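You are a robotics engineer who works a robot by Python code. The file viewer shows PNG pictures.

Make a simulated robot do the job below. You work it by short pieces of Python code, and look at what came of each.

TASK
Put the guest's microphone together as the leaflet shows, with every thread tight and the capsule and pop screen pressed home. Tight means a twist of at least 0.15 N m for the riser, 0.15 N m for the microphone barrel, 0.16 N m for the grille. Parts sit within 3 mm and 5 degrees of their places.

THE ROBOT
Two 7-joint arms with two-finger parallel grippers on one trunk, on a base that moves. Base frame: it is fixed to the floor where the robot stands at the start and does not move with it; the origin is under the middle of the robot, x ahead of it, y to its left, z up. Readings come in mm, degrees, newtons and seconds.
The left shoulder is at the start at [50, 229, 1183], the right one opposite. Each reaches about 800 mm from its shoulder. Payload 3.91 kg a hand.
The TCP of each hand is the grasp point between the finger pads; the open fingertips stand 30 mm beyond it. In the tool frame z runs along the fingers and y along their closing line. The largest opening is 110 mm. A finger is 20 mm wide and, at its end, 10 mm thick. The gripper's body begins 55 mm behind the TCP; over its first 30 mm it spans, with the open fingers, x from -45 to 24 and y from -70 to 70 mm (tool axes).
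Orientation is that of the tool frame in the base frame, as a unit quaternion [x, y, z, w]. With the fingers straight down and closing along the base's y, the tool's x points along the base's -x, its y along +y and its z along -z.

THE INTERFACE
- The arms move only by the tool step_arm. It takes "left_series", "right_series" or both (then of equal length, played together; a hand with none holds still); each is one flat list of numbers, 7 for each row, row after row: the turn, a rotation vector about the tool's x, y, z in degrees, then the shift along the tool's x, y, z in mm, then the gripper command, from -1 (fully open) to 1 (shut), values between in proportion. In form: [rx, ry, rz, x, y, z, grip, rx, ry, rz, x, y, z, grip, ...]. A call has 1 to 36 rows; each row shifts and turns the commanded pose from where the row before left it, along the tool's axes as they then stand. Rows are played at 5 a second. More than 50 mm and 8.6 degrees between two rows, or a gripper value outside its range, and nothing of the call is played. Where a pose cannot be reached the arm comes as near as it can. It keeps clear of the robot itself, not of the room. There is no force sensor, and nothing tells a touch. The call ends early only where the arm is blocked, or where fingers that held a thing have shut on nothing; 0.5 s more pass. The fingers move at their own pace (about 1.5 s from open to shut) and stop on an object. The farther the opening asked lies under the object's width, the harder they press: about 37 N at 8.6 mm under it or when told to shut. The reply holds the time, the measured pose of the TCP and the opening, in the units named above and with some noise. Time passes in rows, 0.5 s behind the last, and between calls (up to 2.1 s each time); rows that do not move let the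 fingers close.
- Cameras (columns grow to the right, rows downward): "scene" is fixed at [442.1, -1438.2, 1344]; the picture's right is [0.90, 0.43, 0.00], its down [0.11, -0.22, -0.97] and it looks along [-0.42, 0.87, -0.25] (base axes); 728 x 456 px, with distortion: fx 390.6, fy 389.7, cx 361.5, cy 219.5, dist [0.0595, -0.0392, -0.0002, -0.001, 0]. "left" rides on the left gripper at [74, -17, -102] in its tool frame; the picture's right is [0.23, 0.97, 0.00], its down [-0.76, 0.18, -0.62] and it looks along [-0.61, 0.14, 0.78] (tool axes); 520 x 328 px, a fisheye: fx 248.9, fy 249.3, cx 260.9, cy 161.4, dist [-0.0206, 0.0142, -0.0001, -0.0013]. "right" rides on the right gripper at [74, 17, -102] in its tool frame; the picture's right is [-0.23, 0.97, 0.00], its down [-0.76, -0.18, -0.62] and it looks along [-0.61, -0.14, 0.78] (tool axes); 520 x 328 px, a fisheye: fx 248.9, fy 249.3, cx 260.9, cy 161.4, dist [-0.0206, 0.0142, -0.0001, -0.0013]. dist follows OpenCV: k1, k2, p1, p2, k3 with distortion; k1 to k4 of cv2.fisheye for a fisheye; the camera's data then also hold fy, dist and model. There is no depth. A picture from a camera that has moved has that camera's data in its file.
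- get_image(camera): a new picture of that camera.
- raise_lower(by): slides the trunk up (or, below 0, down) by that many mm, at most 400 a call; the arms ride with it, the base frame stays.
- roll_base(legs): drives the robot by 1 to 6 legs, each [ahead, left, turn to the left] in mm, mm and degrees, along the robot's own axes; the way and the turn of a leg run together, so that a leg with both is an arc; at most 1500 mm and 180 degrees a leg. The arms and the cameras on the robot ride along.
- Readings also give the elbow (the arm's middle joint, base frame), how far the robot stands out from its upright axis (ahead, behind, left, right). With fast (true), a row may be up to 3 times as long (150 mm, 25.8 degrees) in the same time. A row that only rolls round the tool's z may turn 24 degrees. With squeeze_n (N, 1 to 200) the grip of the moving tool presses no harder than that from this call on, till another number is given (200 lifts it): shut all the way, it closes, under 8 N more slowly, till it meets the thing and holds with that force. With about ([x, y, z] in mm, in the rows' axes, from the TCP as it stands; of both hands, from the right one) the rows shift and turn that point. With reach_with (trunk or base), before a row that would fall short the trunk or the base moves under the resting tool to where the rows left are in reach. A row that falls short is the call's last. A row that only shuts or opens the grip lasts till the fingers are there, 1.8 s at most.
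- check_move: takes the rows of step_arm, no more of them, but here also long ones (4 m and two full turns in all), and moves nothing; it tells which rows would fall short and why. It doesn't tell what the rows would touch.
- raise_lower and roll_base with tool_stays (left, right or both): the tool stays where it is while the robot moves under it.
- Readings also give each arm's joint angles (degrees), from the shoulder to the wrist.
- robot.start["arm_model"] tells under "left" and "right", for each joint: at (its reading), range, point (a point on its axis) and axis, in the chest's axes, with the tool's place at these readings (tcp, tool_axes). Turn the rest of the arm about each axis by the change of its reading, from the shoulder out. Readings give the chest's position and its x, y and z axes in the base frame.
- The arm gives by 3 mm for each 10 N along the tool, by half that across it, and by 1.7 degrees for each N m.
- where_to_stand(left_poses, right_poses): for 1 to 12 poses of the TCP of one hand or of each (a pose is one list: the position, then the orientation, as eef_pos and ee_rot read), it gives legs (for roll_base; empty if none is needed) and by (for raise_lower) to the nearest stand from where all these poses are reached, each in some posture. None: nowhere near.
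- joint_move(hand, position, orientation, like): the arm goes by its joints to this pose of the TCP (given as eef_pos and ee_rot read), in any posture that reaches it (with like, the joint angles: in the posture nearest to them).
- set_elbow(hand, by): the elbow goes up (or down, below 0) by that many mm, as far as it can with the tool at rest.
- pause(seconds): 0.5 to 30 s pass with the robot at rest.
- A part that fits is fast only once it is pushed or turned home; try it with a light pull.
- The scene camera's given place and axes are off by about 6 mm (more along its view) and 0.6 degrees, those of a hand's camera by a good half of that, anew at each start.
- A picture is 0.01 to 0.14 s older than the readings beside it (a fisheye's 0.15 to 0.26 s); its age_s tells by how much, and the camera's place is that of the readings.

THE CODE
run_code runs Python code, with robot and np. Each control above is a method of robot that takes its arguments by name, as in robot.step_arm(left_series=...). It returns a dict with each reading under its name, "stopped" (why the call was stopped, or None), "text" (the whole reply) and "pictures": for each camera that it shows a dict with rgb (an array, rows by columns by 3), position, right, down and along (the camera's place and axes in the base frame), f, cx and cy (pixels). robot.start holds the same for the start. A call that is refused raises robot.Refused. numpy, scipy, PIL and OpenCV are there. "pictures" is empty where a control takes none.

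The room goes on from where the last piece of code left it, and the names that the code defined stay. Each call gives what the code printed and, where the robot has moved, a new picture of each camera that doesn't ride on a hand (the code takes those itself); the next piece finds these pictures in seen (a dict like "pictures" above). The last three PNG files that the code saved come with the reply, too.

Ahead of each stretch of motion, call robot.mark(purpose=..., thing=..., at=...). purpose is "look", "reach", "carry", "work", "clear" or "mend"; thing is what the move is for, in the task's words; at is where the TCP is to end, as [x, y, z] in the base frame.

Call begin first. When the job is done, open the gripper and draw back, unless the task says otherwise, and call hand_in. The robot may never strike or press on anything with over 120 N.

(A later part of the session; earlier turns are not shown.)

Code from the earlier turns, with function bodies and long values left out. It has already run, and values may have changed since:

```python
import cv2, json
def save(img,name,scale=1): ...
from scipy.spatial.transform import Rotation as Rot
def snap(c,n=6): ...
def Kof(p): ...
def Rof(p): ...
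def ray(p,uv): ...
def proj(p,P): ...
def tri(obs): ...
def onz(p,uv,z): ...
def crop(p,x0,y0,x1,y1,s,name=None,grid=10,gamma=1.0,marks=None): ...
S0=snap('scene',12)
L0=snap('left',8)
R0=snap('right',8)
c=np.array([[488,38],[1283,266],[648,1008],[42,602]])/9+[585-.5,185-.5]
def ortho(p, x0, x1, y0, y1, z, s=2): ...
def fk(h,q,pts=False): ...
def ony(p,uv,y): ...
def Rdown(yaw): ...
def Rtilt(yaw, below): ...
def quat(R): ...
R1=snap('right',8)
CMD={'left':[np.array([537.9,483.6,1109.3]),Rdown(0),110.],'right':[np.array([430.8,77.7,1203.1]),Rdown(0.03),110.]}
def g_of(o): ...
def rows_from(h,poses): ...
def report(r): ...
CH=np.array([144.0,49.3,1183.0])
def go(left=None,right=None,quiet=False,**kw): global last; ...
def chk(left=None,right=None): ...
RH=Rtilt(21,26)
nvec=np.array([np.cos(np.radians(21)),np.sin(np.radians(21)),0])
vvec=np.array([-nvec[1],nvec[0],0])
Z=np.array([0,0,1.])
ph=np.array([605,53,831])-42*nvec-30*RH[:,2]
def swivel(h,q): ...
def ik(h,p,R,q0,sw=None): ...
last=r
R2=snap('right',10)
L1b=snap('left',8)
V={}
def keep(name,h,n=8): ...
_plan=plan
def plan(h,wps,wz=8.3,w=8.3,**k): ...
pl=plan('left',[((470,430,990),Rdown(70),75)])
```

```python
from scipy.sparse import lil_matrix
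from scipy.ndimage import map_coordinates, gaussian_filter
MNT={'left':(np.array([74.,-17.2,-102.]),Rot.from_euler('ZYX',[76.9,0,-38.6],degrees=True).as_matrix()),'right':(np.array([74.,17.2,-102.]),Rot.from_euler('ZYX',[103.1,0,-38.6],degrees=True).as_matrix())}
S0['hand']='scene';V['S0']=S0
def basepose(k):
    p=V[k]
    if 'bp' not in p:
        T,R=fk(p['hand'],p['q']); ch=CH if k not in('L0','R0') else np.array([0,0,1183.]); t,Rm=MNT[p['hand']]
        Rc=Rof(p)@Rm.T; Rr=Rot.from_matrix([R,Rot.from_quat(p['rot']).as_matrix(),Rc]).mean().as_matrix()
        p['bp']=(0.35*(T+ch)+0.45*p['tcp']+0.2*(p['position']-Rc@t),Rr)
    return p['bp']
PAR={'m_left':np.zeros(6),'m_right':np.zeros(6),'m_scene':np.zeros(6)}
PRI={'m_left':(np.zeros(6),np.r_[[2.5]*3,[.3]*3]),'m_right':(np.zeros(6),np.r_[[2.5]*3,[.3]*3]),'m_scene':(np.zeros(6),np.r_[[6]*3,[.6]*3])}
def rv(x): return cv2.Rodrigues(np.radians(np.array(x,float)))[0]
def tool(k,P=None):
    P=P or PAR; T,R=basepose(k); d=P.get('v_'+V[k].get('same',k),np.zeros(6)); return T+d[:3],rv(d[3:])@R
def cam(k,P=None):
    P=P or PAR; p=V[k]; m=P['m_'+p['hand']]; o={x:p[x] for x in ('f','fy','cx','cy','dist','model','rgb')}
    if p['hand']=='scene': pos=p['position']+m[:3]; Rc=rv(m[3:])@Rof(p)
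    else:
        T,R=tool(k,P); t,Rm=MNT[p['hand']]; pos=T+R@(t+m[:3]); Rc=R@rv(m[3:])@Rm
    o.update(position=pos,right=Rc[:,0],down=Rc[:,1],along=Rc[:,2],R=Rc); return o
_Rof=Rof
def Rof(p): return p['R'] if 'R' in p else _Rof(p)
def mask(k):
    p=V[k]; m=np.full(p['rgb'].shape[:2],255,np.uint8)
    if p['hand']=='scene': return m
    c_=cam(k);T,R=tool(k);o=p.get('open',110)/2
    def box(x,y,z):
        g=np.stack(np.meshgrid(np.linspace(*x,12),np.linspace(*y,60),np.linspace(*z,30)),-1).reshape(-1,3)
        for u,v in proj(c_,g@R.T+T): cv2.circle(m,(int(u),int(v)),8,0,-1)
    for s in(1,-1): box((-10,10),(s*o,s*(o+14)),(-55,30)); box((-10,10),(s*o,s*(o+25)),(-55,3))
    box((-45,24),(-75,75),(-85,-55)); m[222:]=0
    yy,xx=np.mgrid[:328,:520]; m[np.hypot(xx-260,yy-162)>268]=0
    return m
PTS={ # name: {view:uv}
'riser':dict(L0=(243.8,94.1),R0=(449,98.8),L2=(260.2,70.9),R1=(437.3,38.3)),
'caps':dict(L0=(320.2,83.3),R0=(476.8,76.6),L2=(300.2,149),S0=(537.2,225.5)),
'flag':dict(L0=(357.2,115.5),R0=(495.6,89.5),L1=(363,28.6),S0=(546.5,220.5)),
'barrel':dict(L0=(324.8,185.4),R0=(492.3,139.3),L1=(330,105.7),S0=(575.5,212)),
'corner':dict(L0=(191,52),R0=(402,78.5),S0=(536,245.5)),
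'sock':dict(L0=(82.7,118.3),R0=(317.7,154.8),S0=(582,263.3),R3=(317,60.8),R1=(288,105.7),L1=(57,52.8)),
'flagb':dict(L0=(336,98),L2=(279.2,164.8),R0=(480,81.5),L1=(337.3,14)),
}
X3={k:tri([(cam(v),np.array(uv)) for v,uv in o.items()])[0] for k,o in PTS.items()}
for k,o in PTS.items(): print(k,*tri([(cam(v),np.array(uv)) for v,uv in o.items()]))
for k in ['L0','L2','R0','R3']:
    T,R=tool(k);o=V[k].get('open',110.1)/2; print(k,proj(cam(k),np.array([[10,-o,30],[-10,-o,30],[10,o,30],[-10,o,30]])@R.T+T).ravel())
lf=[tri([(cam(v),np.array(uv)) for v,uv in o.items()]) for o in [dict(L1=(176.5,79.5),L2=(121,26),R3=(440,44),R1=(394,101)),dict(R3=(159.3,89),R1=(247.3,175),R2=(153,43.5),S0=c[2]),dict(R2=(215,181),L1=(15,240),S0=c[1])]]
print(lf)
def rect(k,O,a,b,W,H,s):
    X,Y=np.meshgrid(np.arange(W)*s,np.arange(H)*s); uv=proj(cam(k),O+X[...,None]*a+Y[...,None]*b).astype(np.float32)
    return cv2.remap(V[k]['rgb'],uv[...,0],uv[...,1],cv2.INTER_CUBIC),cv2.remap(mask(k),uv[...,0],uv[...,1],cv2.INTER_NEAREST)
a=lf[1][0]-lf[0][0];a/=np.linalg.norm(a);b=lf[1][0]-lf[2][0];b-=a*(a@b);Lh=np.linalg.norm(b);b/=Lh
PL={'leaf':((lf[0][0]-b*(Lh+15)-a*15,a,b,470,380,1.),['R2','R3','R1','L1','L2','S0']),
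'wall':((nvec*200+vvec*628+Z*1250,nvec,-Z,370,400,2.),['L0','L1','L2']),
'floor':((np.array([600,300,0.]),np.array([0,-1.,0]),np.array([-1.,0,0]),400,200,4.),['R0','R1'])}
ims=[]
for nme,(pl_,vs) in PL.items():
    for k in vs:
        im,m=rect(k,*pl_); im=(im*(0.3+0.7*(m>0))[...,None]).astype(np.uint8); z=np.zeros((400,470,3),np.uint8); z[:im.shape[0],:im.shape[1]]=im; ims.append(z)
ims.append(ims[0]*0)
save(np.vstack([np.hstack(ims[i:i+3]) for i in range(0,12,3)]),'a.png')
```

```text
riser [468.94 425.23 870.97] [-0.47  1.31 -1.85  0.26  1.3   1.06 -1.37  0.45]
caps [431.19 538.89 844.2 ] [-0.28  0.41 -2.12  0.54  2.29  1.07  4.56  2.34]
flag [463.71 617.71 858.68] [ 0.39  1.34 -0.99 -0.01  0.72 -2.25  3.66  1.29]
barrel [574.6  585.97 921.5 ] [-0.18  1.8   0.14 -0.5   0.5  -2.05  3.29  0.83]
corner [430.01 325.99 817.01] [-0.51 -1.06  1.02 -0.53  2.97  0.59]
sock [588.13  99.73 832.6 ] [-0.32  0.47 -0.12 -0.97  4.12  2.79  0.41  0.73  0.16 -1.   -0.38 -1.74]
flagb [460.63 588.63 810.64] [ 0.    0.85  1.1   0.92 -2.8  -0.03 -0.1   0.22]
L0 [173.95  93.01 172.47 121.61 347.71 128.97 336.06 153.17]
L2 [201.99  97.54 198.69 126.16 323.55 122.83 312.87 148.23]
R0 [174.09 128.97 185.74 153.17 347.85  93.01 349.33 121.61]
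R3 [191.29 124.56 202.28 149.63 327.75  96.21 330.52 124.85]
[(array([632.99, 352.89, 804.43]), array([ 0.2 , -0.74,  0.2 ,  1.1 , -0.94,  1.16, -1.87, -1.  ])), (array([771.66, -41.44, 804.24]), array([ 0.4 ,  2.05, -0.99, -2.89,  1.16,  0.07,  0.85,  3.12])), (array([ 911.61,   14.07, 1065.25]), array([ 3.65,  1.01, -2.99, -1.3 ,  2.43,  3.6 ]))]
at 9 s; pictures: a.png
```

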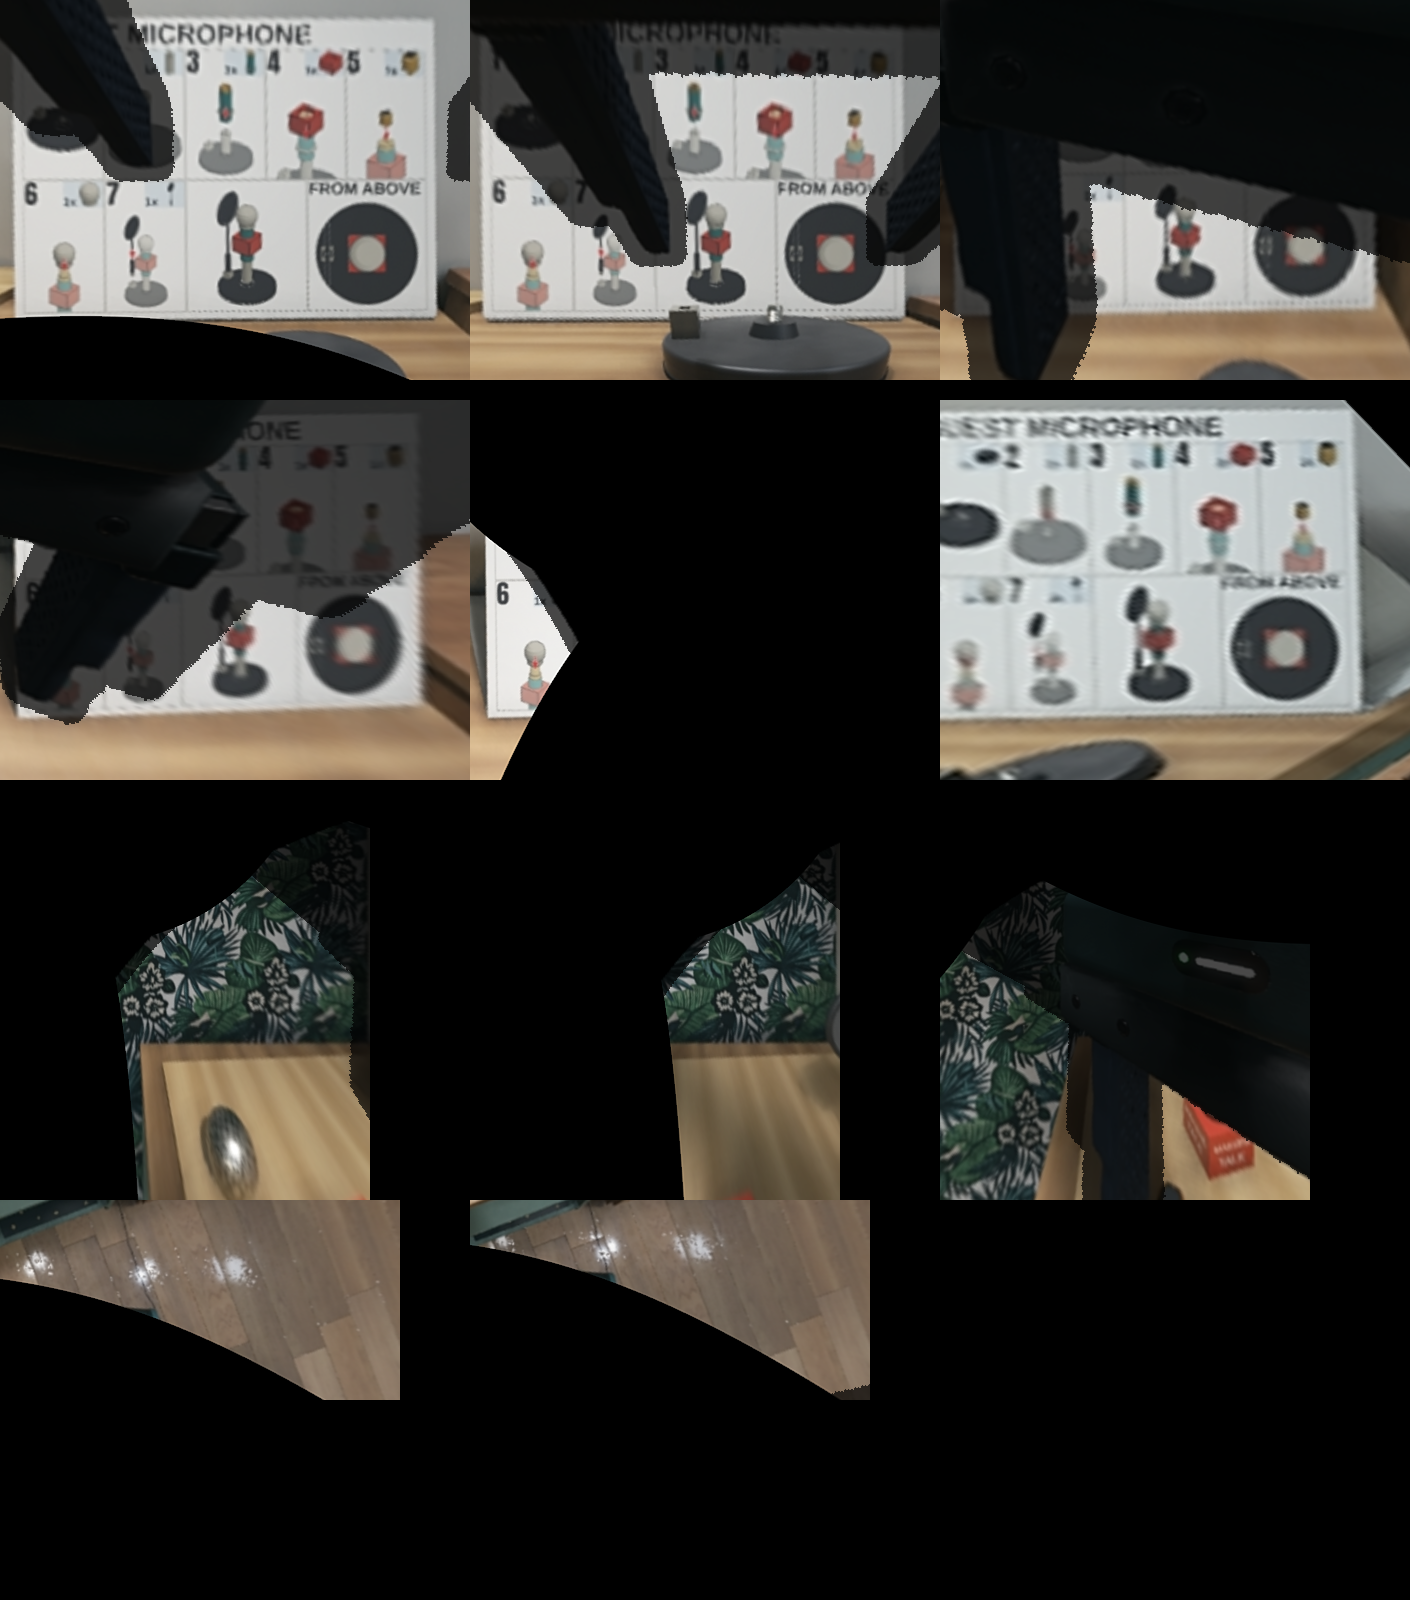

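```python
ims=[crop(V['L0'],150,80,200,135,8,gamma=.6),crop(V['L1'],325,110,375,165,8,gamma=.6),crop(V['R2'],155,115,205,170,8,gamma=.6),crop(V['R0'],335,80,385,135,8,gamma=.6),
crop(V['L2'],175,80,225,135,8,gamma=.6),crop(V['L2'],300,110,350,165,8,gamma=.6),crop(V['R3'],170,115,220,170,8,gamma=.6),crop(V['R3'],315,80,365,135,8,gamma=.6)]
save(np.vstack([np.hstack(ims[:4]),np.hstack(ims[4:])]),'a.png')
```

```text
at 9 s; pictures: a.png
```

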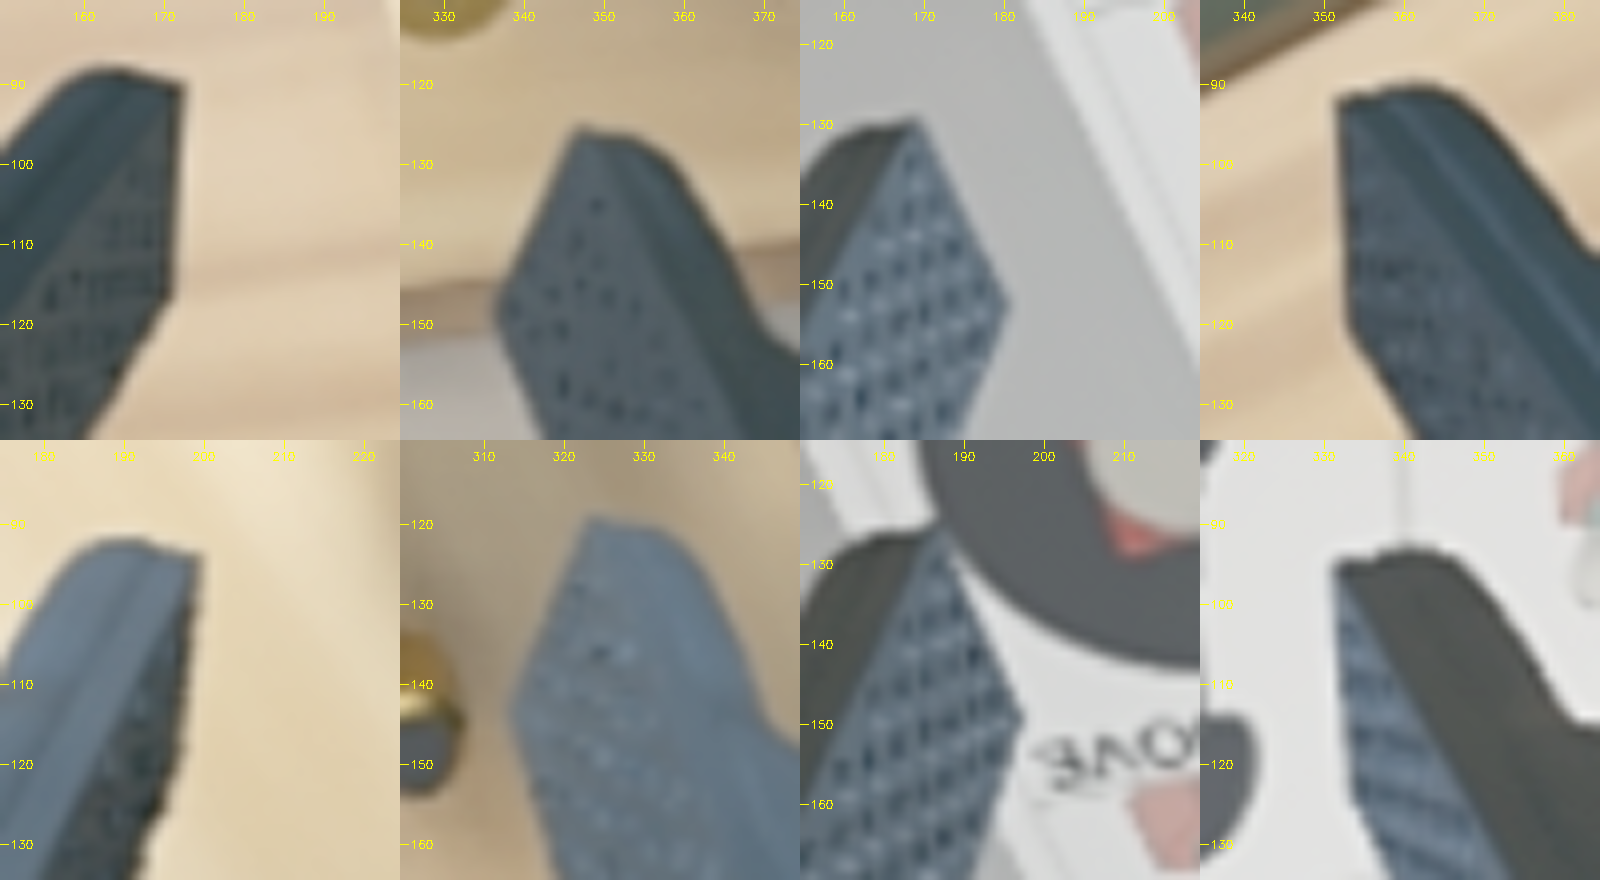

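```python
FAC={}
def addp(n,x,s): PAR[n]=np.array(x,float); PRI[n]=(np.array(x,float),np.ones(len(x))*np.array(s,float))
def vp(k):
    if V[k]['hand']=='scene': return ['m_scene']
    n='v_'+V[k].get('same',k)
    if n not in PAR: addp(n,np.zeros(6),[.45]*3+[.07]*3)
    return ['m_'+V[k]['hand'],n]
def solve(free=None,it=8,show=True,only=None):
    names=[n for n in (free or PAR)]; off=dict(zip(names,np.cumsum([0]+[len(PAR[n]) for n in names]))); N=sum(len(PAR[n]) for n in names)
    facs={k:f for k,f in FAC.items() if any(n in off for n in f[0]) and (only is None or k in only)}
    for _ in range(it):
        Hs=np.zeros((N,N));g=np.zeros(N)
        for n in names:
            i=np.arange(len(PAR[n]))+off[n]; Hs[i,i]+=1/PRI[n][1]**2; g[i]+=(PAR[n]-PRI[n][0])/PRI[n][1]**2
        for k,(ns,f,sg) in facs.items():
            r0=f()/sg; w=1/(1+(r0/2)**2); J=[];idx=[]
            for n in dict.fromkeys(ns):
                if n not in off: continue
                for j in range(len(PAR[n])):
                    PAR[n][j]+=1e-3; J.append((f()/sg-r0)/1e-3); PAR[n][j]-=1e-3; idx.append(off[n]+j)
            J=np.array(J); Hs[np.ix_(idx,idx)]+=(J*w)@J.T; g[idx]+=(J*w)@r0
        d=-np.linalg.solve(Hs,g)
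        for n in names: PAR[n]+=d[off[n]:off[n]+len(PAR[n])]
    global SD; sd=np.sqrt(np.diag(np.linalg.inv(Hs))); SD={n:sd[off[n]:off[n]+len(PAR[n])] for n in names}
    if show: print({k:round(float(np.sqrt(np.mean(f[1]()**2))),2) for k,f in facs.items()})
def pr_(*ns):
    for n in ns: print(n,PAR[n],'+-',SD.get(n))
def addpt(name,k,uv,sg=.6):
    FAC[f'{name}@{k}']=(vp(k)+['X_'+name],lambda:proj(cam(k),PAR['X_'+name])-np.array(uv),sg)
for n,o in PTS.items():
    addp('X_'+n,X3[n],100)
    for k,uv in o.items(): addpt(n,k,uv)
addp('fing',[10,30,0],[.3,.7,.4])
def addfing(k,obs):
    o=V[k].get('open',110.1)/2; A=np.array(obs,float)
    def f():
        w,z,g=PAR['fing'];T,R=tool(k); return (proj(cam(k),np.c_[A[:,0]*w,A[:,1]*(o+g),np.full(len(A),z)]@R.T+T)-A[:,2:]).ravel()
    FAC['fing@'+k]=(['m_'+V[k]['hand'],'fing'],f,.35)
addfing('L0',[(1,-1,172.8,89.7),(-1,-1,171.4,116.9),(1,1,346.6,124.9),(-1,1,335.9,148.5)])
addfing('R0',[(1,-1,169.3,129.1),(-1,-1,180.9,152.6),(1,1,351.3,91.9),(-1,1,352.8,120.5)])
addfing('L2',[(1,-1,200,93.6),(1,1,323,118.8),(-1,1,312.9,143.5)])
addfing('R3',[(1,-1,186.6,124.5),(-1,-1,197.5,149.4),(1,1,331,94.9),(-1,1,333.5,123.9)])
def planematch(pn,ka,kb,roi,hw=14,sr=14,thr=.85,blur=1.2,ex=None):
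    O,a,b,W,Hh,s=PL[pn][0]; n=np.cross(a,b)
    if 'P_'+pn not in PAR: addp('P_'+pn,[0,0,0],[30,50,50] if pn=='leaf' else ([30,50,.5] if pn=='wall' else [3,.3,.3]))
    d=PAR['P_'+pn]; O2,a2,b2=O+n*d[0],a+n*d[1]/1000,b+n*d[2]/1000
    (A,ma),(B,mb)=[rect(k,O2,a2,b2,W,Hh,s) for k in(ka,kb)]
    A,B=[cv2.GaussianBlur(x.astype(np.float32),(0,0),blur) for x in(A,B)]
    rm=np.zeros_like(ma); rm[roi[1]:roi[3],roi[0]:roi[2]]=255
    if ex: rm[ex[1]:ex[3],ex[0]:ex[2]]=0
    m=cv2.erode(ma&mb&rm,np.ones((2*hw+1,2*hw+1),np.uint8)); e=hw+sr+1; m[:e]=0;m[-e:]=0;m[:,:e]=0;m[:,-e:]=0
    A,B=A.mean(2),B.mean(2)
    cs=cv2.goodFeaturesToTrack(A,60,.03,hw,mask=m,blockSize=9); pa=[];pb=[]
    for x,y in ([] if cs is None else cs.reshape(-1,2).astype(int)):
        c_=cv2.matchTemplate(B[y-hw-sr:y+hw+sr+1,x-hw-sr:x+hw+sr+1],A[y-hw:y+hw+1,x-hw:x+hw+1],cv2.TM_CCOEFF_NORMED); j,i=np.unravel_index(c_.argmax(),c_.shape)
        if c_.max()<thr or i in(0,2*sr) or j in(0,2*sr): continue
        gx=np.array([c_[j,i+1]-c_[j,i-1],c_[j+1,i]-c_[j-1,i]])/2; hxy=(c_[j+1,i+1]+c_[j-1,i-1]-c_[j+1,i-1]-c_[j-1,i+1])/4
        dd=-np.linalg.solve([[c_[j,i+1]+c_[j,i-1]-2*c_[j,i],hxy],[hxy,c_[j+1,i]+c_[j-1,i]-2*c_[j,i]]],gx)
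        if abs(dd).max()>1: continue
        pa.append((x,y));pb.append((x+i-sr+dd[0],y+j-sr+dd[1]))
    print(pn,ka,kb,len(pa))
    if not pa: return
    ua,ub=[proj(cam(k),O2+s*(np.array(p)[:,:1]*a2+np.array(p)[:,1:]*b2)) for k,p in((ka,pa),(kb,pb))]
    def f():
        d=PAR['P_'+pn]; nn=np.cross(a+n*d[1]/1000,b+n*d[2]/1000); ca=cam(ka); r_=ray(ca,ua).reshape(-1,3)
        X=ca['position']+r_*(((O+n*d[0]-ca['position'])@nn)/(r_@nn))[:,None]; return (proj(cam(kb),X)-ub).ravel()
    FAC[f'{pn}@{ka}{kb}']=(vp(ka)+vp(kb)+['P_'+pn],f,.35)
solve(); pr_('m_left','m_right','m_scene','fing')
PL['wall']=((nvec*-100+vvec*628+Z*1250,nvec,-Z,400,400,2.5),)
for rep in range(2):
    for ka,kb in [('R3','R2'),('R2','R1'),('R2','L1'),('L2','R2'),('R2','S0')]: planematch('leaf',ka,kb,(10,15,440,318),sr=14 if kb!='S0' else 20,ex=(195,303,430,380) if ka=='R3' else None)
    planematch('wall','L1','L0',(0,0,400,190)); planematch('wall','L0','S0',(0,0,400,170),thr=.75); planematch('wall','L2','S0',(0,0,215,400),thr=.75); planematch('floor','R0','R1',(260,0,400,200),hw=10,sr=5,thr=.8)
    solve(show=rep)
pr_(*PAR)
```

```text
{'riser@L0': 0.11, 'riser@R0': 0.09, 'riser@L2': 0.1, 'riser@R1': 0.29, 'caps@L0': 0.27, 'caps@R0': 0.39, 'caps@L2': 0.04, 'caps@S0': 0.21, 'flag@L0': 0.18, 'flag@R0': 0.17, 'flag@L1': 0.11, 'flag@S0': 0.13, 'barrel@L0': 0.1, 'barrel@R0': 0.12, 'barrel@L1': 0.1, 'barrel@S0': 0.14, 'corner@L0': 0.1, 'corner@R0': 0.1, 'corner@S0': 0.21, 'sock@L0': 0.59, 'sock@R0': 0.22, 'sock@S0': 0.17, 'sock@R3': 0.19, 'sock@R1': 0.28, 'sock@L1': 0.38, 'flagb@L0': 0.11, 'flagb@L2': 0.19, 'flagb@R0': 0.44, 'flagb@L1': 0.11, 'fing@L0': 0.13, 'fing@R0': 0.21, 'fing@L2': 0.14, 'fing@R3': 0.17}
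m_left [-1.1   0.79 -3.41 -0.12  0.    0.12] +- [0.54 0.46 0.83 0.13 0.17 0.1 ]
m_right [-2.84  0.06  4.53  0.13 -0.11 -0.15] +- [0.47 0.36 0.82 0.11 0.15 0.08]
m_scene [ 0.74  0.2   0.   -0.29 -0.11 -0.56] +- [5.27 5.64 5.45 0.17 0.46 0.17]
fing [ 9.68 29.89  0.93] +- [0.08 0.64 0.23]
leaf R3 R2 47
leaf R2 R1 13
leaf R2 L1 11
leaf L2 R2 5
leaf R2 S0 60
wall L1 L0 12
wall L0 S0 16
wall L2 S0 39
floor R0 R1 17
leaf R3 R2 53
leaf R2 R1 13
leaf R2 L1 9
leaf L2 R2 5
leaf R2 S0 60
wall L1 L0 12
wall L0 S0 17
wall L2 S0 38
floor R0 R1 19
{'riser@L0': 0.1, 'riser@R0': 0.08, 'riser@L2': 0.12, 'riser@R1': 0.3, 'caps@L0': 0.14, 'caps@R0': 0.45, 'caps@L2': 0.16, 'caps@S0': 0.39, 'flag@L0': 0.32, 'flag@R0': 0.13, 'flag@L1': 0.23, 'flag@S0': 0.29, 'barrel@L0': 0.13, 'barrel@R0': 0.15, 'barrel@L1': 0.09, 'barrel@S0': 0.19, 'corner@L0': 0.12, 'corner@R0': 0.28, 'corner@S0': 0.36, 'sock@L0': 0.39, 'sock@R0': 0.19, 'sock@S0': 0.04, 'sock@R3': 0.13, 'sock@R1': 0.2, 'sock@L1': 0.49, 'flagb@L0': 0.14, 'flagb@L2': 0.17, 'flagb@R0': 0.47, 'flagb@L1': 0.09, 'fing@L0': 0.15, 'fing@R0': 0.28, 'fing@L2': 0.14, 'fing@R3': 0.23, 'leaf@R3R2': 0.1, 'leaf@R2R1': 0.08, 'leaf@R2L1': 0.18, 'leaf@L2R2': 0.06, 'leaf@R2S0': 0.06, 'wall@L1L0': 0.05, 'wall@L0S0': 0.05, 'wall@L2S0': 0.07, 'floor@R0R1': 0.23}
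m_left [-1.1   1.01 -3.1  -0.05 -0.05  0.14] +- [0.37 0.3  0.59 0.08 0.09 0.08]
m_right [-3.09  0.01  4.65  0.07 -0.05 -0.07] +- [0.36 0.29 0.59 0.08 0.1  0.07]
m_scene [ 4.06 -3.13  3.98 -0.3   0.5  -0.6 ] +- [2.93 3.36 3.39 0.1  0.1  0.09]
X_riser [469.89 426.84 869.89] +- [0.66 0.76 1.78]
v_L0 [ 0.04  0.11  0.08  0.01 -0.01  0.03] +- [0.39 0.4  0.38 0.06 0.06 0.06]
v_R0 [ 0.13 -0.05  0.01 -0.02 -0.   -0.04] +- [0.42 0.43 0.42 0.05 0.05 0.05]
v_L2 [ 0.09 -0.05  0.1   0.   -0.04  0.02] +- [0.39 0.39 0.38 0.06 0.06 0.06]
v_R1 [-0.1   0.03 -0.08  0.02  0.01 -0.01] +- [0.42 0.38 0.41 0.05 0.05 0.05]
X_caps [433.15 541.88 843.2 ] +- [0.76 1.3  1.91]
X_flag [468.58 623.74 851.32] +- [0.96 1.45 2.26]
v_L1 [-0.14  0.03 -0.23  0.02  0.03 -0.04] +- [0.37 0.4  0.36 0.06 0.06 0.05]
X_barrel [583.86 592.75 912.07] +- [1.28 1.27 2.  ]
X_corner [436.24 325.48 808.88] +- [1.1  1.   1.99]
X_sock [590.95  99.36 833.07] +- [0.85 0.61 0.64]
v_R3 [-0.01 -0.39 -0.13 -0.01  0.03 -0.04] +- [0.35 0.33 0.35 0.05 0.06 0.06]
X_flagb [461.84 590.7  811.61] +- [0.8  1.33 2.18]
fing [ 9.67 29.93  0.85] +- [0.07 0.58 0.19]
P_leaf [ 0.67 16.96  0.33] +- [0.9  1.59 2.45]
v_R2 [-0.04  0.34  0.21  0.06 -0.03  0.06] +- [0.34 0.33 0.35 0.05 0.06 0.06]
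P_wall [-6.6   0.39 -0.06] +- [2.04 3.   0.49]
P_floor [-0.35 -0.    0.  ] +- [2.97 0.3  0.3 ]
at 9 s; pictures: none, as the robot has not moved
```

```python
def circ(c3,r,ang,ax=None):
    a=np.radians(ang); return np.array(c3)+r*np.c_[np.cos(a),np.sin(a),0*a]
def azc(k,xy): d=cam(k)['position'][:2]-np.array(xy[:2]); return np.degrees(np.arctan2(d[1],d[0]))
EDG={}
def addedge(name,k,ns,fn,w=2.0,sg=.5,thr=3,pol=0,usemask=True,chan=None):
    # fn() -> N x 3 points along a curve
    c_=cam(k); uv=proj(c_,fn()); t=np.gradient(uv,axis=0); t/=np.linalg.norm(t,axis=1)[:,None]; n=np.c_[-t[:,1],t[:,0]]
    im=gaussian_filter(V[k]['rgb'].astype(float),(.6,.6,0)); s=np.arange(-w-.5,w+.51,.1); Hh,W=im.shape[:2]
    if usemask and 'mask' not in V[k]: V[k]['mask']=cv2.dilate(mask(k),np.ones((7,7),np.uint8))
    Q=uv[:,None]+s[None,:,None]*n[:,None]; pr=np.stack([map_coordinates(im[...,c],[Q[...,1],Q[...,0]],order=3,mode='nearest') for c in range(3)],-1)
    G=pr[:,10:]-pr[:,:-10]; g=np.linalg.norm(G,axis=2) if chan is None else abs(G@np.array(chan))
    j=g.argmax(1); ok=(j>0)&(j<g.shape[1]-1)&(g.max(1)>thr)&(uv[:,0]>2)&(uv[:,1]>2)&(uv[:,0]<W-3)&(uv[:,1]<Hh-3)
    if usemask: ok&=V[k]['mask'][np.clip(uv[:,1],0,Hh-1).astype(int),np.clip(uv[:,0],0,W-1).astype(int)]>0
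    e=uv+s[5:-5][j][:,None]*n; key=f'{name}@{k}'
    if ok.sum()<2: FAC.pop(key,None); EDG.pop(key,None); return
    FAC[key]=(vp(k)+ns,lambda:((proj(cam(k),fn()[ok])-e[ok])*n[ok]).sum(1),sg); EDG[key]=(e[ok],fn)
def xyz(xy,z): return np.r_[PAR[xy][:2],z]
def ecirc(name,k,xy,rz,a0,a1,n=14,**kw):
    az=azc(k,PAR[xy]); addedge(name,k,[xy,rz],lambda:circ(xyz(xy,PAR[rz][1]),PAR[rz][0],az+np.linspace(a0,a1,n)),**kw)
def esil(name,k,xy,rz0,rz1,t0=.15,t1=.85,n=6,sides=(1,-1),**kw):
    az=azc(k,PAR[xy]); D=np.linalg.norm(cam(k)['position'][:2]-PAR[xy][:2]); al=np.degrees(np.arccos(min(1,PAR[rz0][0]/D)))
    for s in sides:
        def fn(s=s):
            A=circ(xyz(xy,PAR[rz0][1]),PAR[rz0][0],np.array([az+s*al]));B=circ(xyz(xy,PAR[rz1][1]),PAR[rz1][0],np.array([az+s*al])); t=np.linspace(t0,t1,n)[:,None]; return A+(B-A)*t
        addedge(f'{name}{s}',k,[xy,rz0,rz1],fn,**kw)
def show(k,X,hw=40,s=6,gamma=.8,extra=None,pre='',flip=False,hh=None):
    u,v=proj(cam(k),X).astype(int); Hh,W=V[k]['rgb'].shape[:2]; hh=hh or hw; x0=int(np.clip(u-hw,0,W-2*hw));y0=int(np.clip(v-hh,0,Hh-2*hh))
    im=crop(V[k],x0,y0,x0+2*hw,y0+2*hh,s,gamma=gamma)
    def dots(U,col):
        for a,b in U: cv2.circle(im,(int(round((a-x0+.5)*s)),int(round((b-y0+.5)*s))),1,col,-1)
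    for key,(e,fn) in EDG.items():
        if key.endswith('@'+k) and key in FAC and pre is not None and key.startswith(pre): dots(e,(0,255,0)); dots(proj(cam(k),fn()),(255,0,255))
    if extra is not None: dots(proj(cam(k),np.vstack(extra)),(0,255,255))
    return im[::-1,::-1] if flip else im
X,_=tri([(cam('R3'),np.array([249.3,73.5])),(cam('R1'),np.array([267.3,118.5])),(cam('L1'),np.array([42.2,63.3])),(cam('L0'),np.array([67.7,124.5]))]); print(X,_)
addp('B',X[:2],50); addp('Btop',[64.5,817],20); addp('Bbot',[66,801],20); addp('boss0',[14,817],20); addp('boss1',[12,825],20)
addp('RS',PAR['X_riser'][:2],50); addp('RStop',[11,870],20); addp('RSbot',[11,809],[.2,20])
for w in (4,2,1.5):
    for k in ['R0','R1','L0','L1','R3','R2']:
        ecirc('Btop',k,'B','Btop',115 if k!='R3' else 80,245 if k!='R3' else 135,w=w); 
        if k!='R2': ecirc('Bbot',k,'B','Bbot',-60,60,w=w)
    ecirc('Btopb','R3','B','Btop',-85,-72,n=4,w=w)
    ecirc('boss0','R3','B','boss0',-75,75,w=w);ecirc('boss1','R3','B','boss1',-75,75,w=w); esil('bosss','R3','B','boss0','boss1',w=w)
    for k in ['L0','L2']: ecirc('RStop',k,'RS','RStop',0,340,w=min(w,2)); ecirc('RSbot',k,'RS','RSbot',-60,60,w=w)
    solve(show=False,it=4)
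solve(it=2);pr_('m_left','m_right','B','Btop','Bbot','boss0','boss1','RS','RStop','RSbot','X_sock','X_corner')
save(np.vstack([np.hstack([show(k,xyz('B',815)) for k in ['R0','R1','L1']]),np.hstack([show('L0',xyz('B',815)),show('L0',xyz('RS',850),20,12),show('L2',xyz('RS',850),24,10)])]),'a.png')
save(show('R3',xyz('B',815),100,7,hh=50),'b.png')
```

```text
[613.38  50.02 832.68] [-0.04  0.    0.03  0.58 -0.07 -0.86  0.31  0.32]
{'riser@L0': 0.11, 'riser@R0': 0.21, 'riser@L2': 0.04, 'riser@R1': 0.24, 'caps@L0': 0.17, 'caps@R0': 0.52, 'caps@L2': 0.18, 'caps@S0': 0.37, 'flag@L0': 0.33, 'flag@R0': 0.25, 'flag@L1': 0.26, 'flag@S0': 0.22, 'barrel@L0': 0.17, 'barrel@R0': 0.05, 'barrel@L1': 0.14, 'barrel@S0': 0.13, 'corner@L0': 0.12, 'corner@R0': 0.24, 'corner@S0': 0.26, 'sock@L0': 0.23, 'sock@R0': 0.1, 'sock@S0': 0.07, 'sock@R3': 0.08, 'sock@R1': 0.15, 'sock@L1': 0.53, 'flagb@L0': 0.1, 'flagb@L2': 0.2, 'flagb@R0': 0.64, 'flagb@L1': 0.08, 'fing@L0': 0.19, 'fing@R0': 0.32, 'fing@L2': 0.15, 'fing@R3': 0.25, 'leaf@R3R2': 0.1, 'leaf@R2R1': 0.09, 'leaf@R2L1': 0.19, 'leaf@L2R2': 0.06, 'leaf@R2S0': 0.06, 'wall@L1L0': 0.04, 'wall@L0S0': 0.05, 'wall@L2S0': 0.07, 'floor@R0R1': 0.23, 'Btop@R0': 0.15, 'Bbot@R0': 0.15, 'Btop@R1': 0.09, 'Bbot@R1': 0.15, 'Btop@L0': 0.15, 'Bbot@L0': 0.17, 'Btop@L1': 0.13, 'Bbot@L1': 0.22, 'Btop@R3': 0.43, 'Bbot@R3': 0.46, 'Btop@R2': 0.14, 'Btopb@R3': 0.46, 'boss0@R3': 0.1, 'boss1@R3': 0.16, 'bosss1@R3': 0.14, 'bosss-1@R3': 0.15, 'RStop@L0': 0.14, 'RSbot@L0': 0.23, 'RStop@L2': 0.29, 'RSbot@L2': 0.14}
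m_left [-1.14  0.84 -3.26 -0.08 -0.03  0.07] +- [0.35 0.27 0.57 0.07 0.08 0.07]
m_right [-3.04 -0.17  4.48 -0.01 -0.05 -0.07] +- [0.32 0.25 0.55 0.07 0.08 0.06]
B [613.62  50.47] +- [0.59 0.36]
Btop [ 67.72 816.3 ] +- [0.3  0.51]
Bbot [ 70.96 802.94] +- [0.32 0.53]
boss0 [ 15.8  816.77] +- [0.24 0.46]
boss1 [ 12.86 824.63] +- [0.24 0.46]
RS [469.65 426.97] +- [0.46 0.37]
RStop [ 11.   871.78] +- [0.12 1.18]
RSbot [ 11.11 810.5 ] +- [0.19 1.79]
X_sock [591.22  99.65 832.94] +- [0.82 0.59 0.63]
X_corner [436.2  325.81 809.6 ] +- [1.07 0.94 1.9 ]
at 9 s; pictures: a.png, b.png
```

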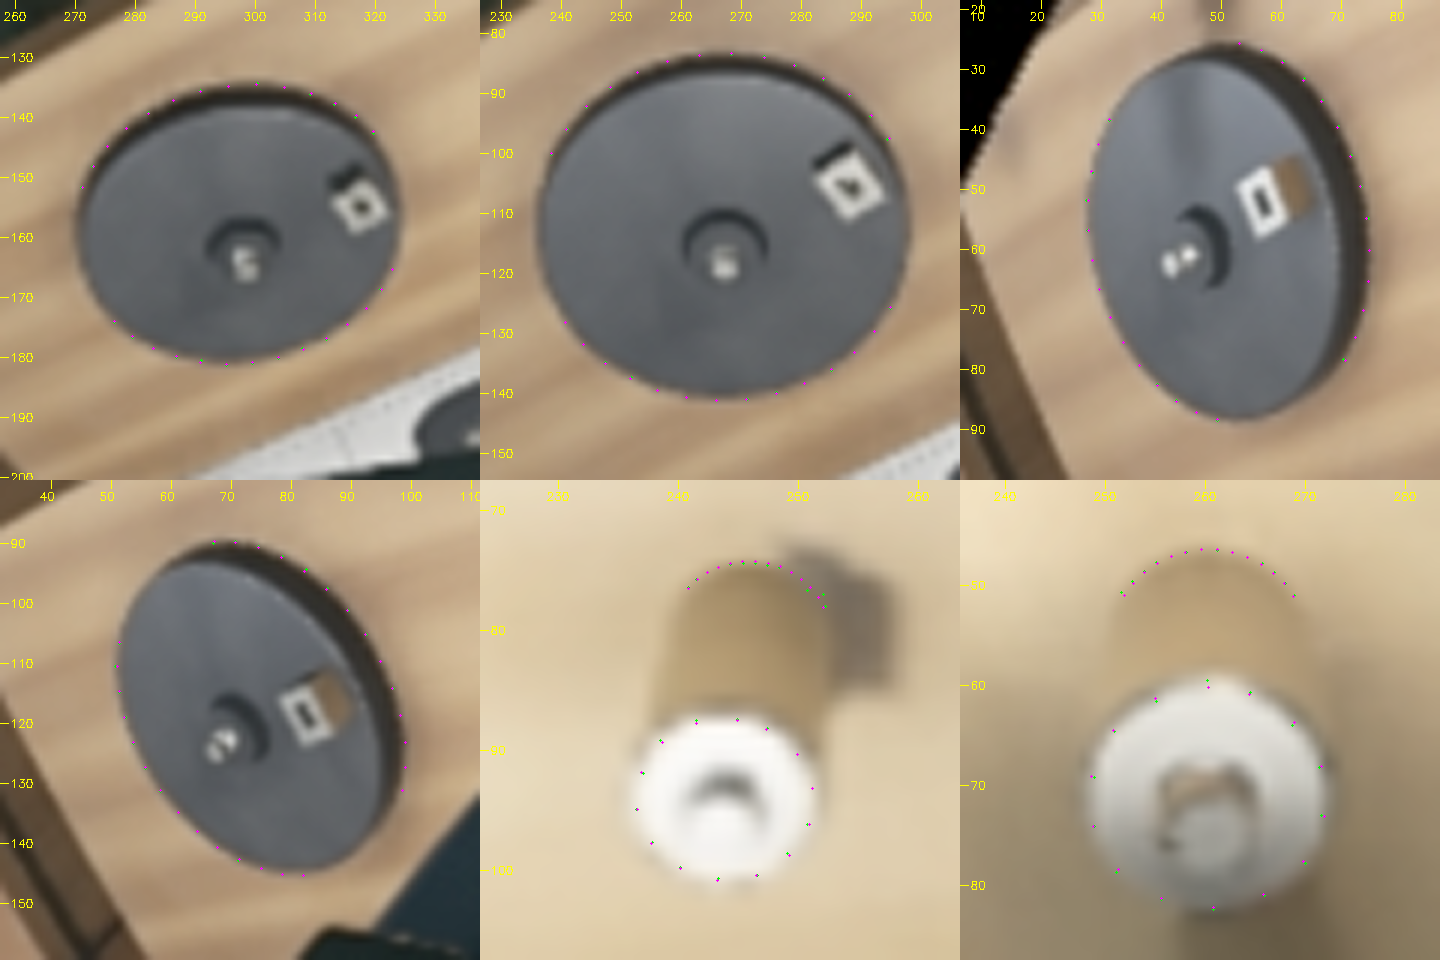

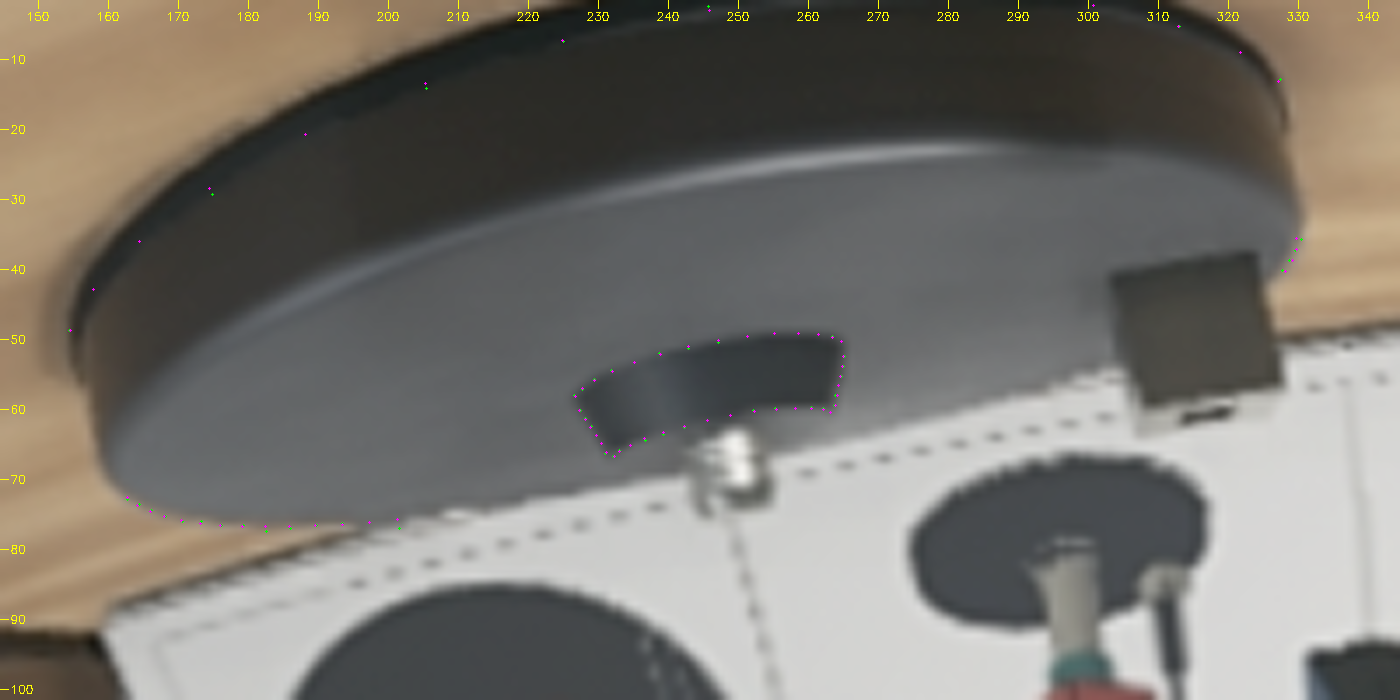

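```python
FAC.pop('Bbot@R3'); solve(show=False,it=3); pr_('B','Btop','Bbot','boss1','RS','RStop')
for sw in (70,90,105): print(ik('left',xyz('B',895),Rdown(95),np.array([30,70,0,80,90,-80,160.]),sw))
ph=xyz('B',816.5)-44*nvec-RH@np.array([9.7,0,30]); print(ph)
robot.mark(purpose='reach',thing='riser',at=[470,427,873])
pl=plan('left',[(xyz('RS',925),Rdown(95),50),(xyz('RS',873),Rdown(95),50,20)])
off=np.array([.5,.6,0])
pr=plan('right',[(ph-off+8*Z,RH,70,12),(ph-off-3*Z,RH,70,3)],n=len(pl),blend=.6)
r=go(left=pl,right=pr)
keep('L3','left');keep('R4','right')
save(V['L3']['rgb'],'left.png',2.5);save(V['R4']['rgb'][::-1,::-1],'right.png',2.5)
```

```text
B [613.25  50.31] +- [0.62 0.37]
Btop [ 67.59 816.43] +- [0.32 0.51]
Bbot [ 69.86 800.78] +- [0.53 0.97]
boss1 [ 12.82 824.79] +- [0.24 0.46]
RS [469.64 427.02] +- [0.46 0.37]
RStop [ 11.01 871.41] +- [0.12 1.19]
(array([ 67.83,  11.29, -77.63,  81.85,  67.35, -94.16, 162.35]), np.float64(2.322580724010586e-12), array([ 480.67,  319.86, 1070.9 ]))
(array([ 80.94,  12.05, -95.64,  81.85,  82.21, -81.35, 165.82]), np.float64(5.451107901216203e-13), array([ 497.14,  323.57, 1132.74]))
(array([  90.55,    9.99, -108.98,   81.84,   93.34,  -71.4 ,  166.22]), np.float64(3.89976783289336e-13), array([ 502.58,  313.45, 1179.53]))
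[550.97  26.4  838.37]
left cmd [469.64 427.02 873.  ] err [ 0.66  0.78 -1.2 ] rot [-0.07 -0.25  0.11] | fk [ 0.99  0.94 -0.12] [-0.06 -0.19  0.02] open 50.2 
    q [-43.3, 107.5, 10.4, 120.8, 83.3, -54.1, 136.3] elbow [271.3, 574.1, 1239.2]
right cmd [550.47  25.8  835.37] err [2.33 0.5  3.63] rot [ 0.24 -0.68  0.14] | fk [2.72 0.72 5.41] [ 0.31 -0.62  0.09] open 70.2 
    q [34.4, 32.7, -86.8, 115.7, -27.5, -63.5, 81.6] elbow [347.4, -329.5, 955.6]
t 11.3 chest [ 144.2   49.9 1182.8] stopped None
at 11 s; pictures: scene, left.png, right.png
```

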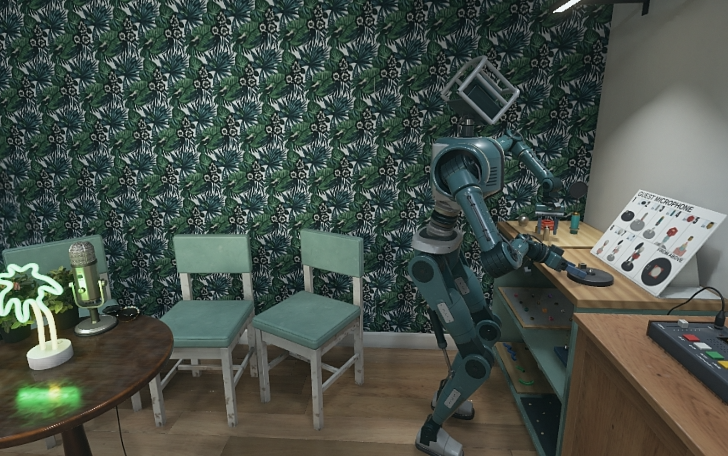

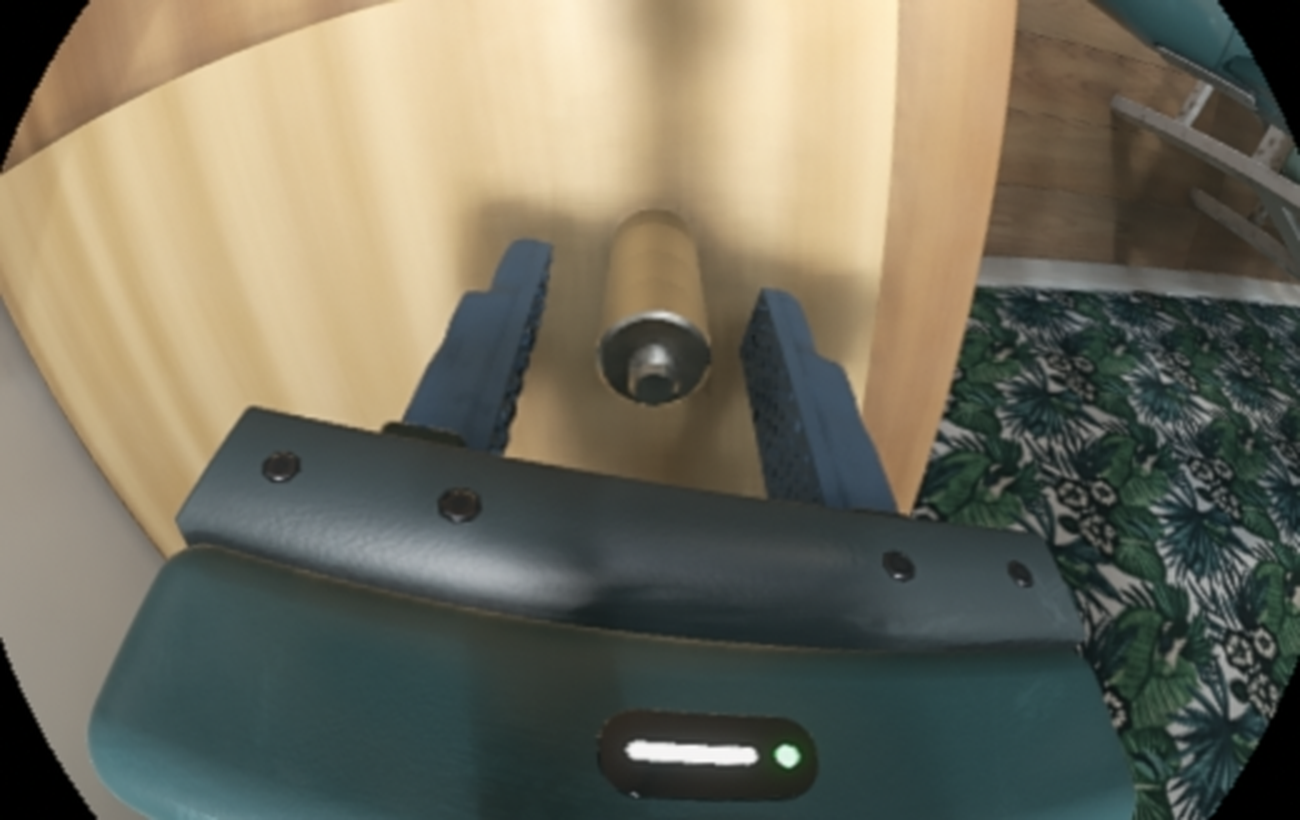

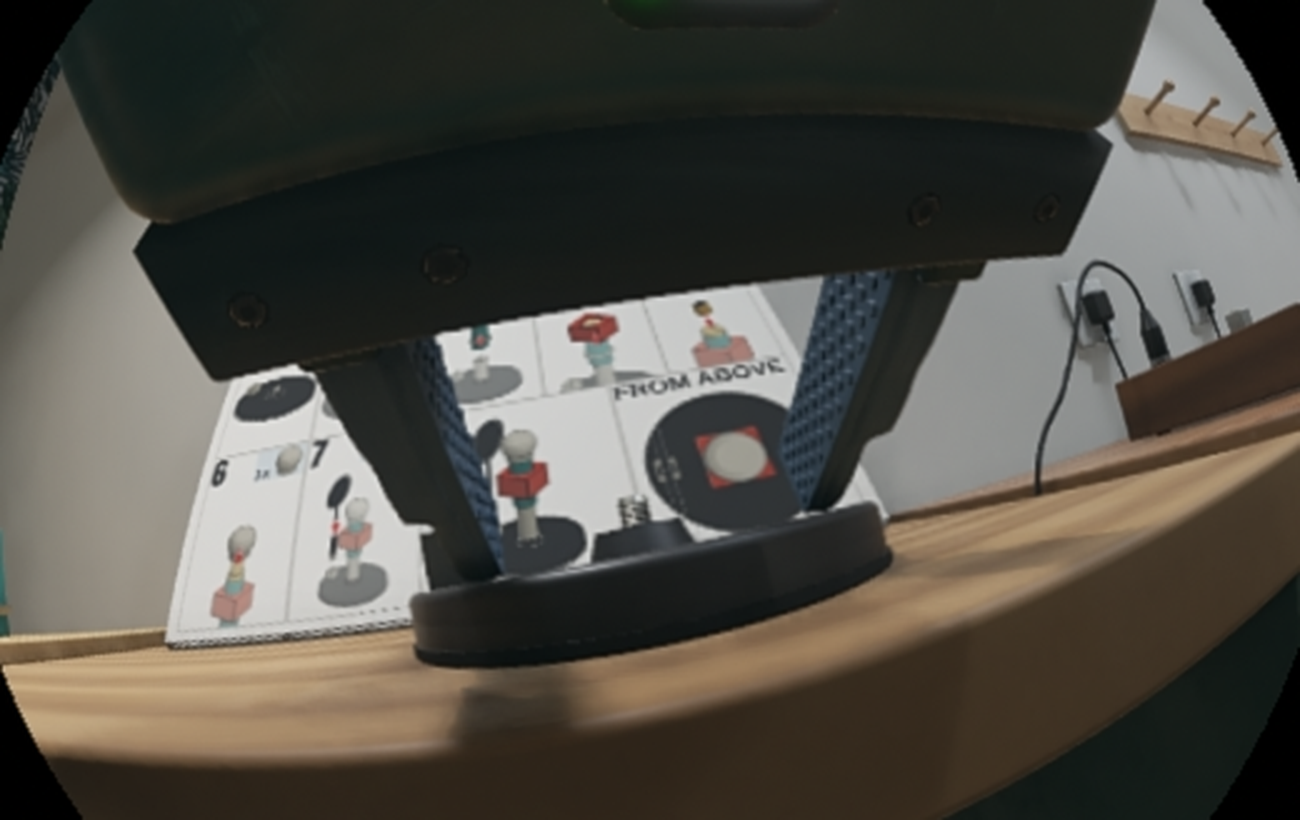

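```python
def side(k,xy,z0,z1,hw=25,s=10,gamma=.8,name=None):
    c_=cam(k); d=np.r_[np.array(xy[:2])-c_['position'][:2],0]; d/=np.linalg.norm(d); a=np.cross(d,Z)
    X,Y=np.meshgrid(np.arange(-hw,hw,1/s),np.arange(z1,z0,-1/s)); uv=proj(c_,np.r_[xy[:2],0]+X[...,None]*a+Y[...,None]*Z).astype(np.float32)
    im=cv2.remap((255*(c_['rgb']/255.)**gamma).astype(np.uint8),uv[...,0],uv[...,1],cv2.INTER_CUBIC); st=5 if s>=4 else 10
    for z in range(int(np.ceil(z0/st)*st),int(z1),st):
        y=int((z1-z)*s); cv2.line(im,(0,y),(12,y),(255,0,0),1); cv2.putText(im,str(z),(14,y+4),0,.4,(255,0,0),1); cv2.circle(im,(int(hw*s),y),1,(0,255,0),-1)
    if name: save(im,name)
    return im
addp('B2',PAR['B'],3)
planematch('leaf','R4','R3',(10,15,440,260)); planematch('wall','L3','L2',(0,0,215,400),thr=.75)
for w in (3,1.5):
    k='R4'; ecirc('boss1',k,'B2','boss1',-70,70,w=w); esil('bosss',k,'B2','boss0','boss1',w=w,t0=.3); ecirc('Bbot',k,'B2','Bbot',-65,65,w=w)
    k='L3'; ecirc('RStop',k,'RS','RStop',100,260,w=w); ecirc('RSbot',k,'RS','RSbot',-60,60,w=w); esil('RSs',k,'RS','RSbot','RStop',w=w,n=10)
    solve(show=False,it=4)
pr_('m_left','m_right','B','B2','Btop','Bbot','boss1','RS','RStop','RSbot','v_L3','v_R4')
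T,R=tool('L3'); print('riser in tool',R.T@(xyz('RS',PAR['RStop'][1])-T),R.T@(xyz('RS',PAR['RSbot'][1])-T),T-CMD['left'][0])
save(np.hstack([show('L3',xyz('RS',850),50,7),side('R4',PAR['B2'],800,870,35)]),'a.png')
```

```text
leaf R4 R3 27
wall L3 L2 25
m_left [-1.39  1.05 -2.92 -0.06 -0.02  0.15] +- [0.32 0.24 0.53 0.06 0.07 0.07]
m_right [-3.45 -0.25  4.77  0.    0.01 -0.09] +- [0.31 0.24 0.52 0.07 0.08 0.06]
B [613.    50.23] +- [0.51 0.33]
B2 [613.22  50.1 ] +- [1.05 0.45]
Btop [ 67.41 816.96] +- [0.31 0.44]
Bbot [ 68.97 799.58] +- [0.28 0.44]
boss1 [ 12.71 825.29] +- [0.19 0.38]
RS [469.8  426.79] +- [0.31 0.32]
RStop [ 11.13 871.34] +- [0.11 0.78]
RSbot [ 11.74 813.35] +- [0.12 1.11]
v_L3 [-0.3   0.48 -0.09 -0.04  0.02  0.04] +- [0.33 0.32 0.4  0.06 0.05 0.05]
v_R4 [-0.12  0.05 -0.48 -0.06  0.06  0.02] +- [0.36 0.32 0.3  0.05 0.05 0.06]
riser in tool [1.39 0.47 0.8 ] [ 1.28  0.67 58.8 ] [ 0.51  1.2  -0.86]
at 11 s; pictures: a.png
```

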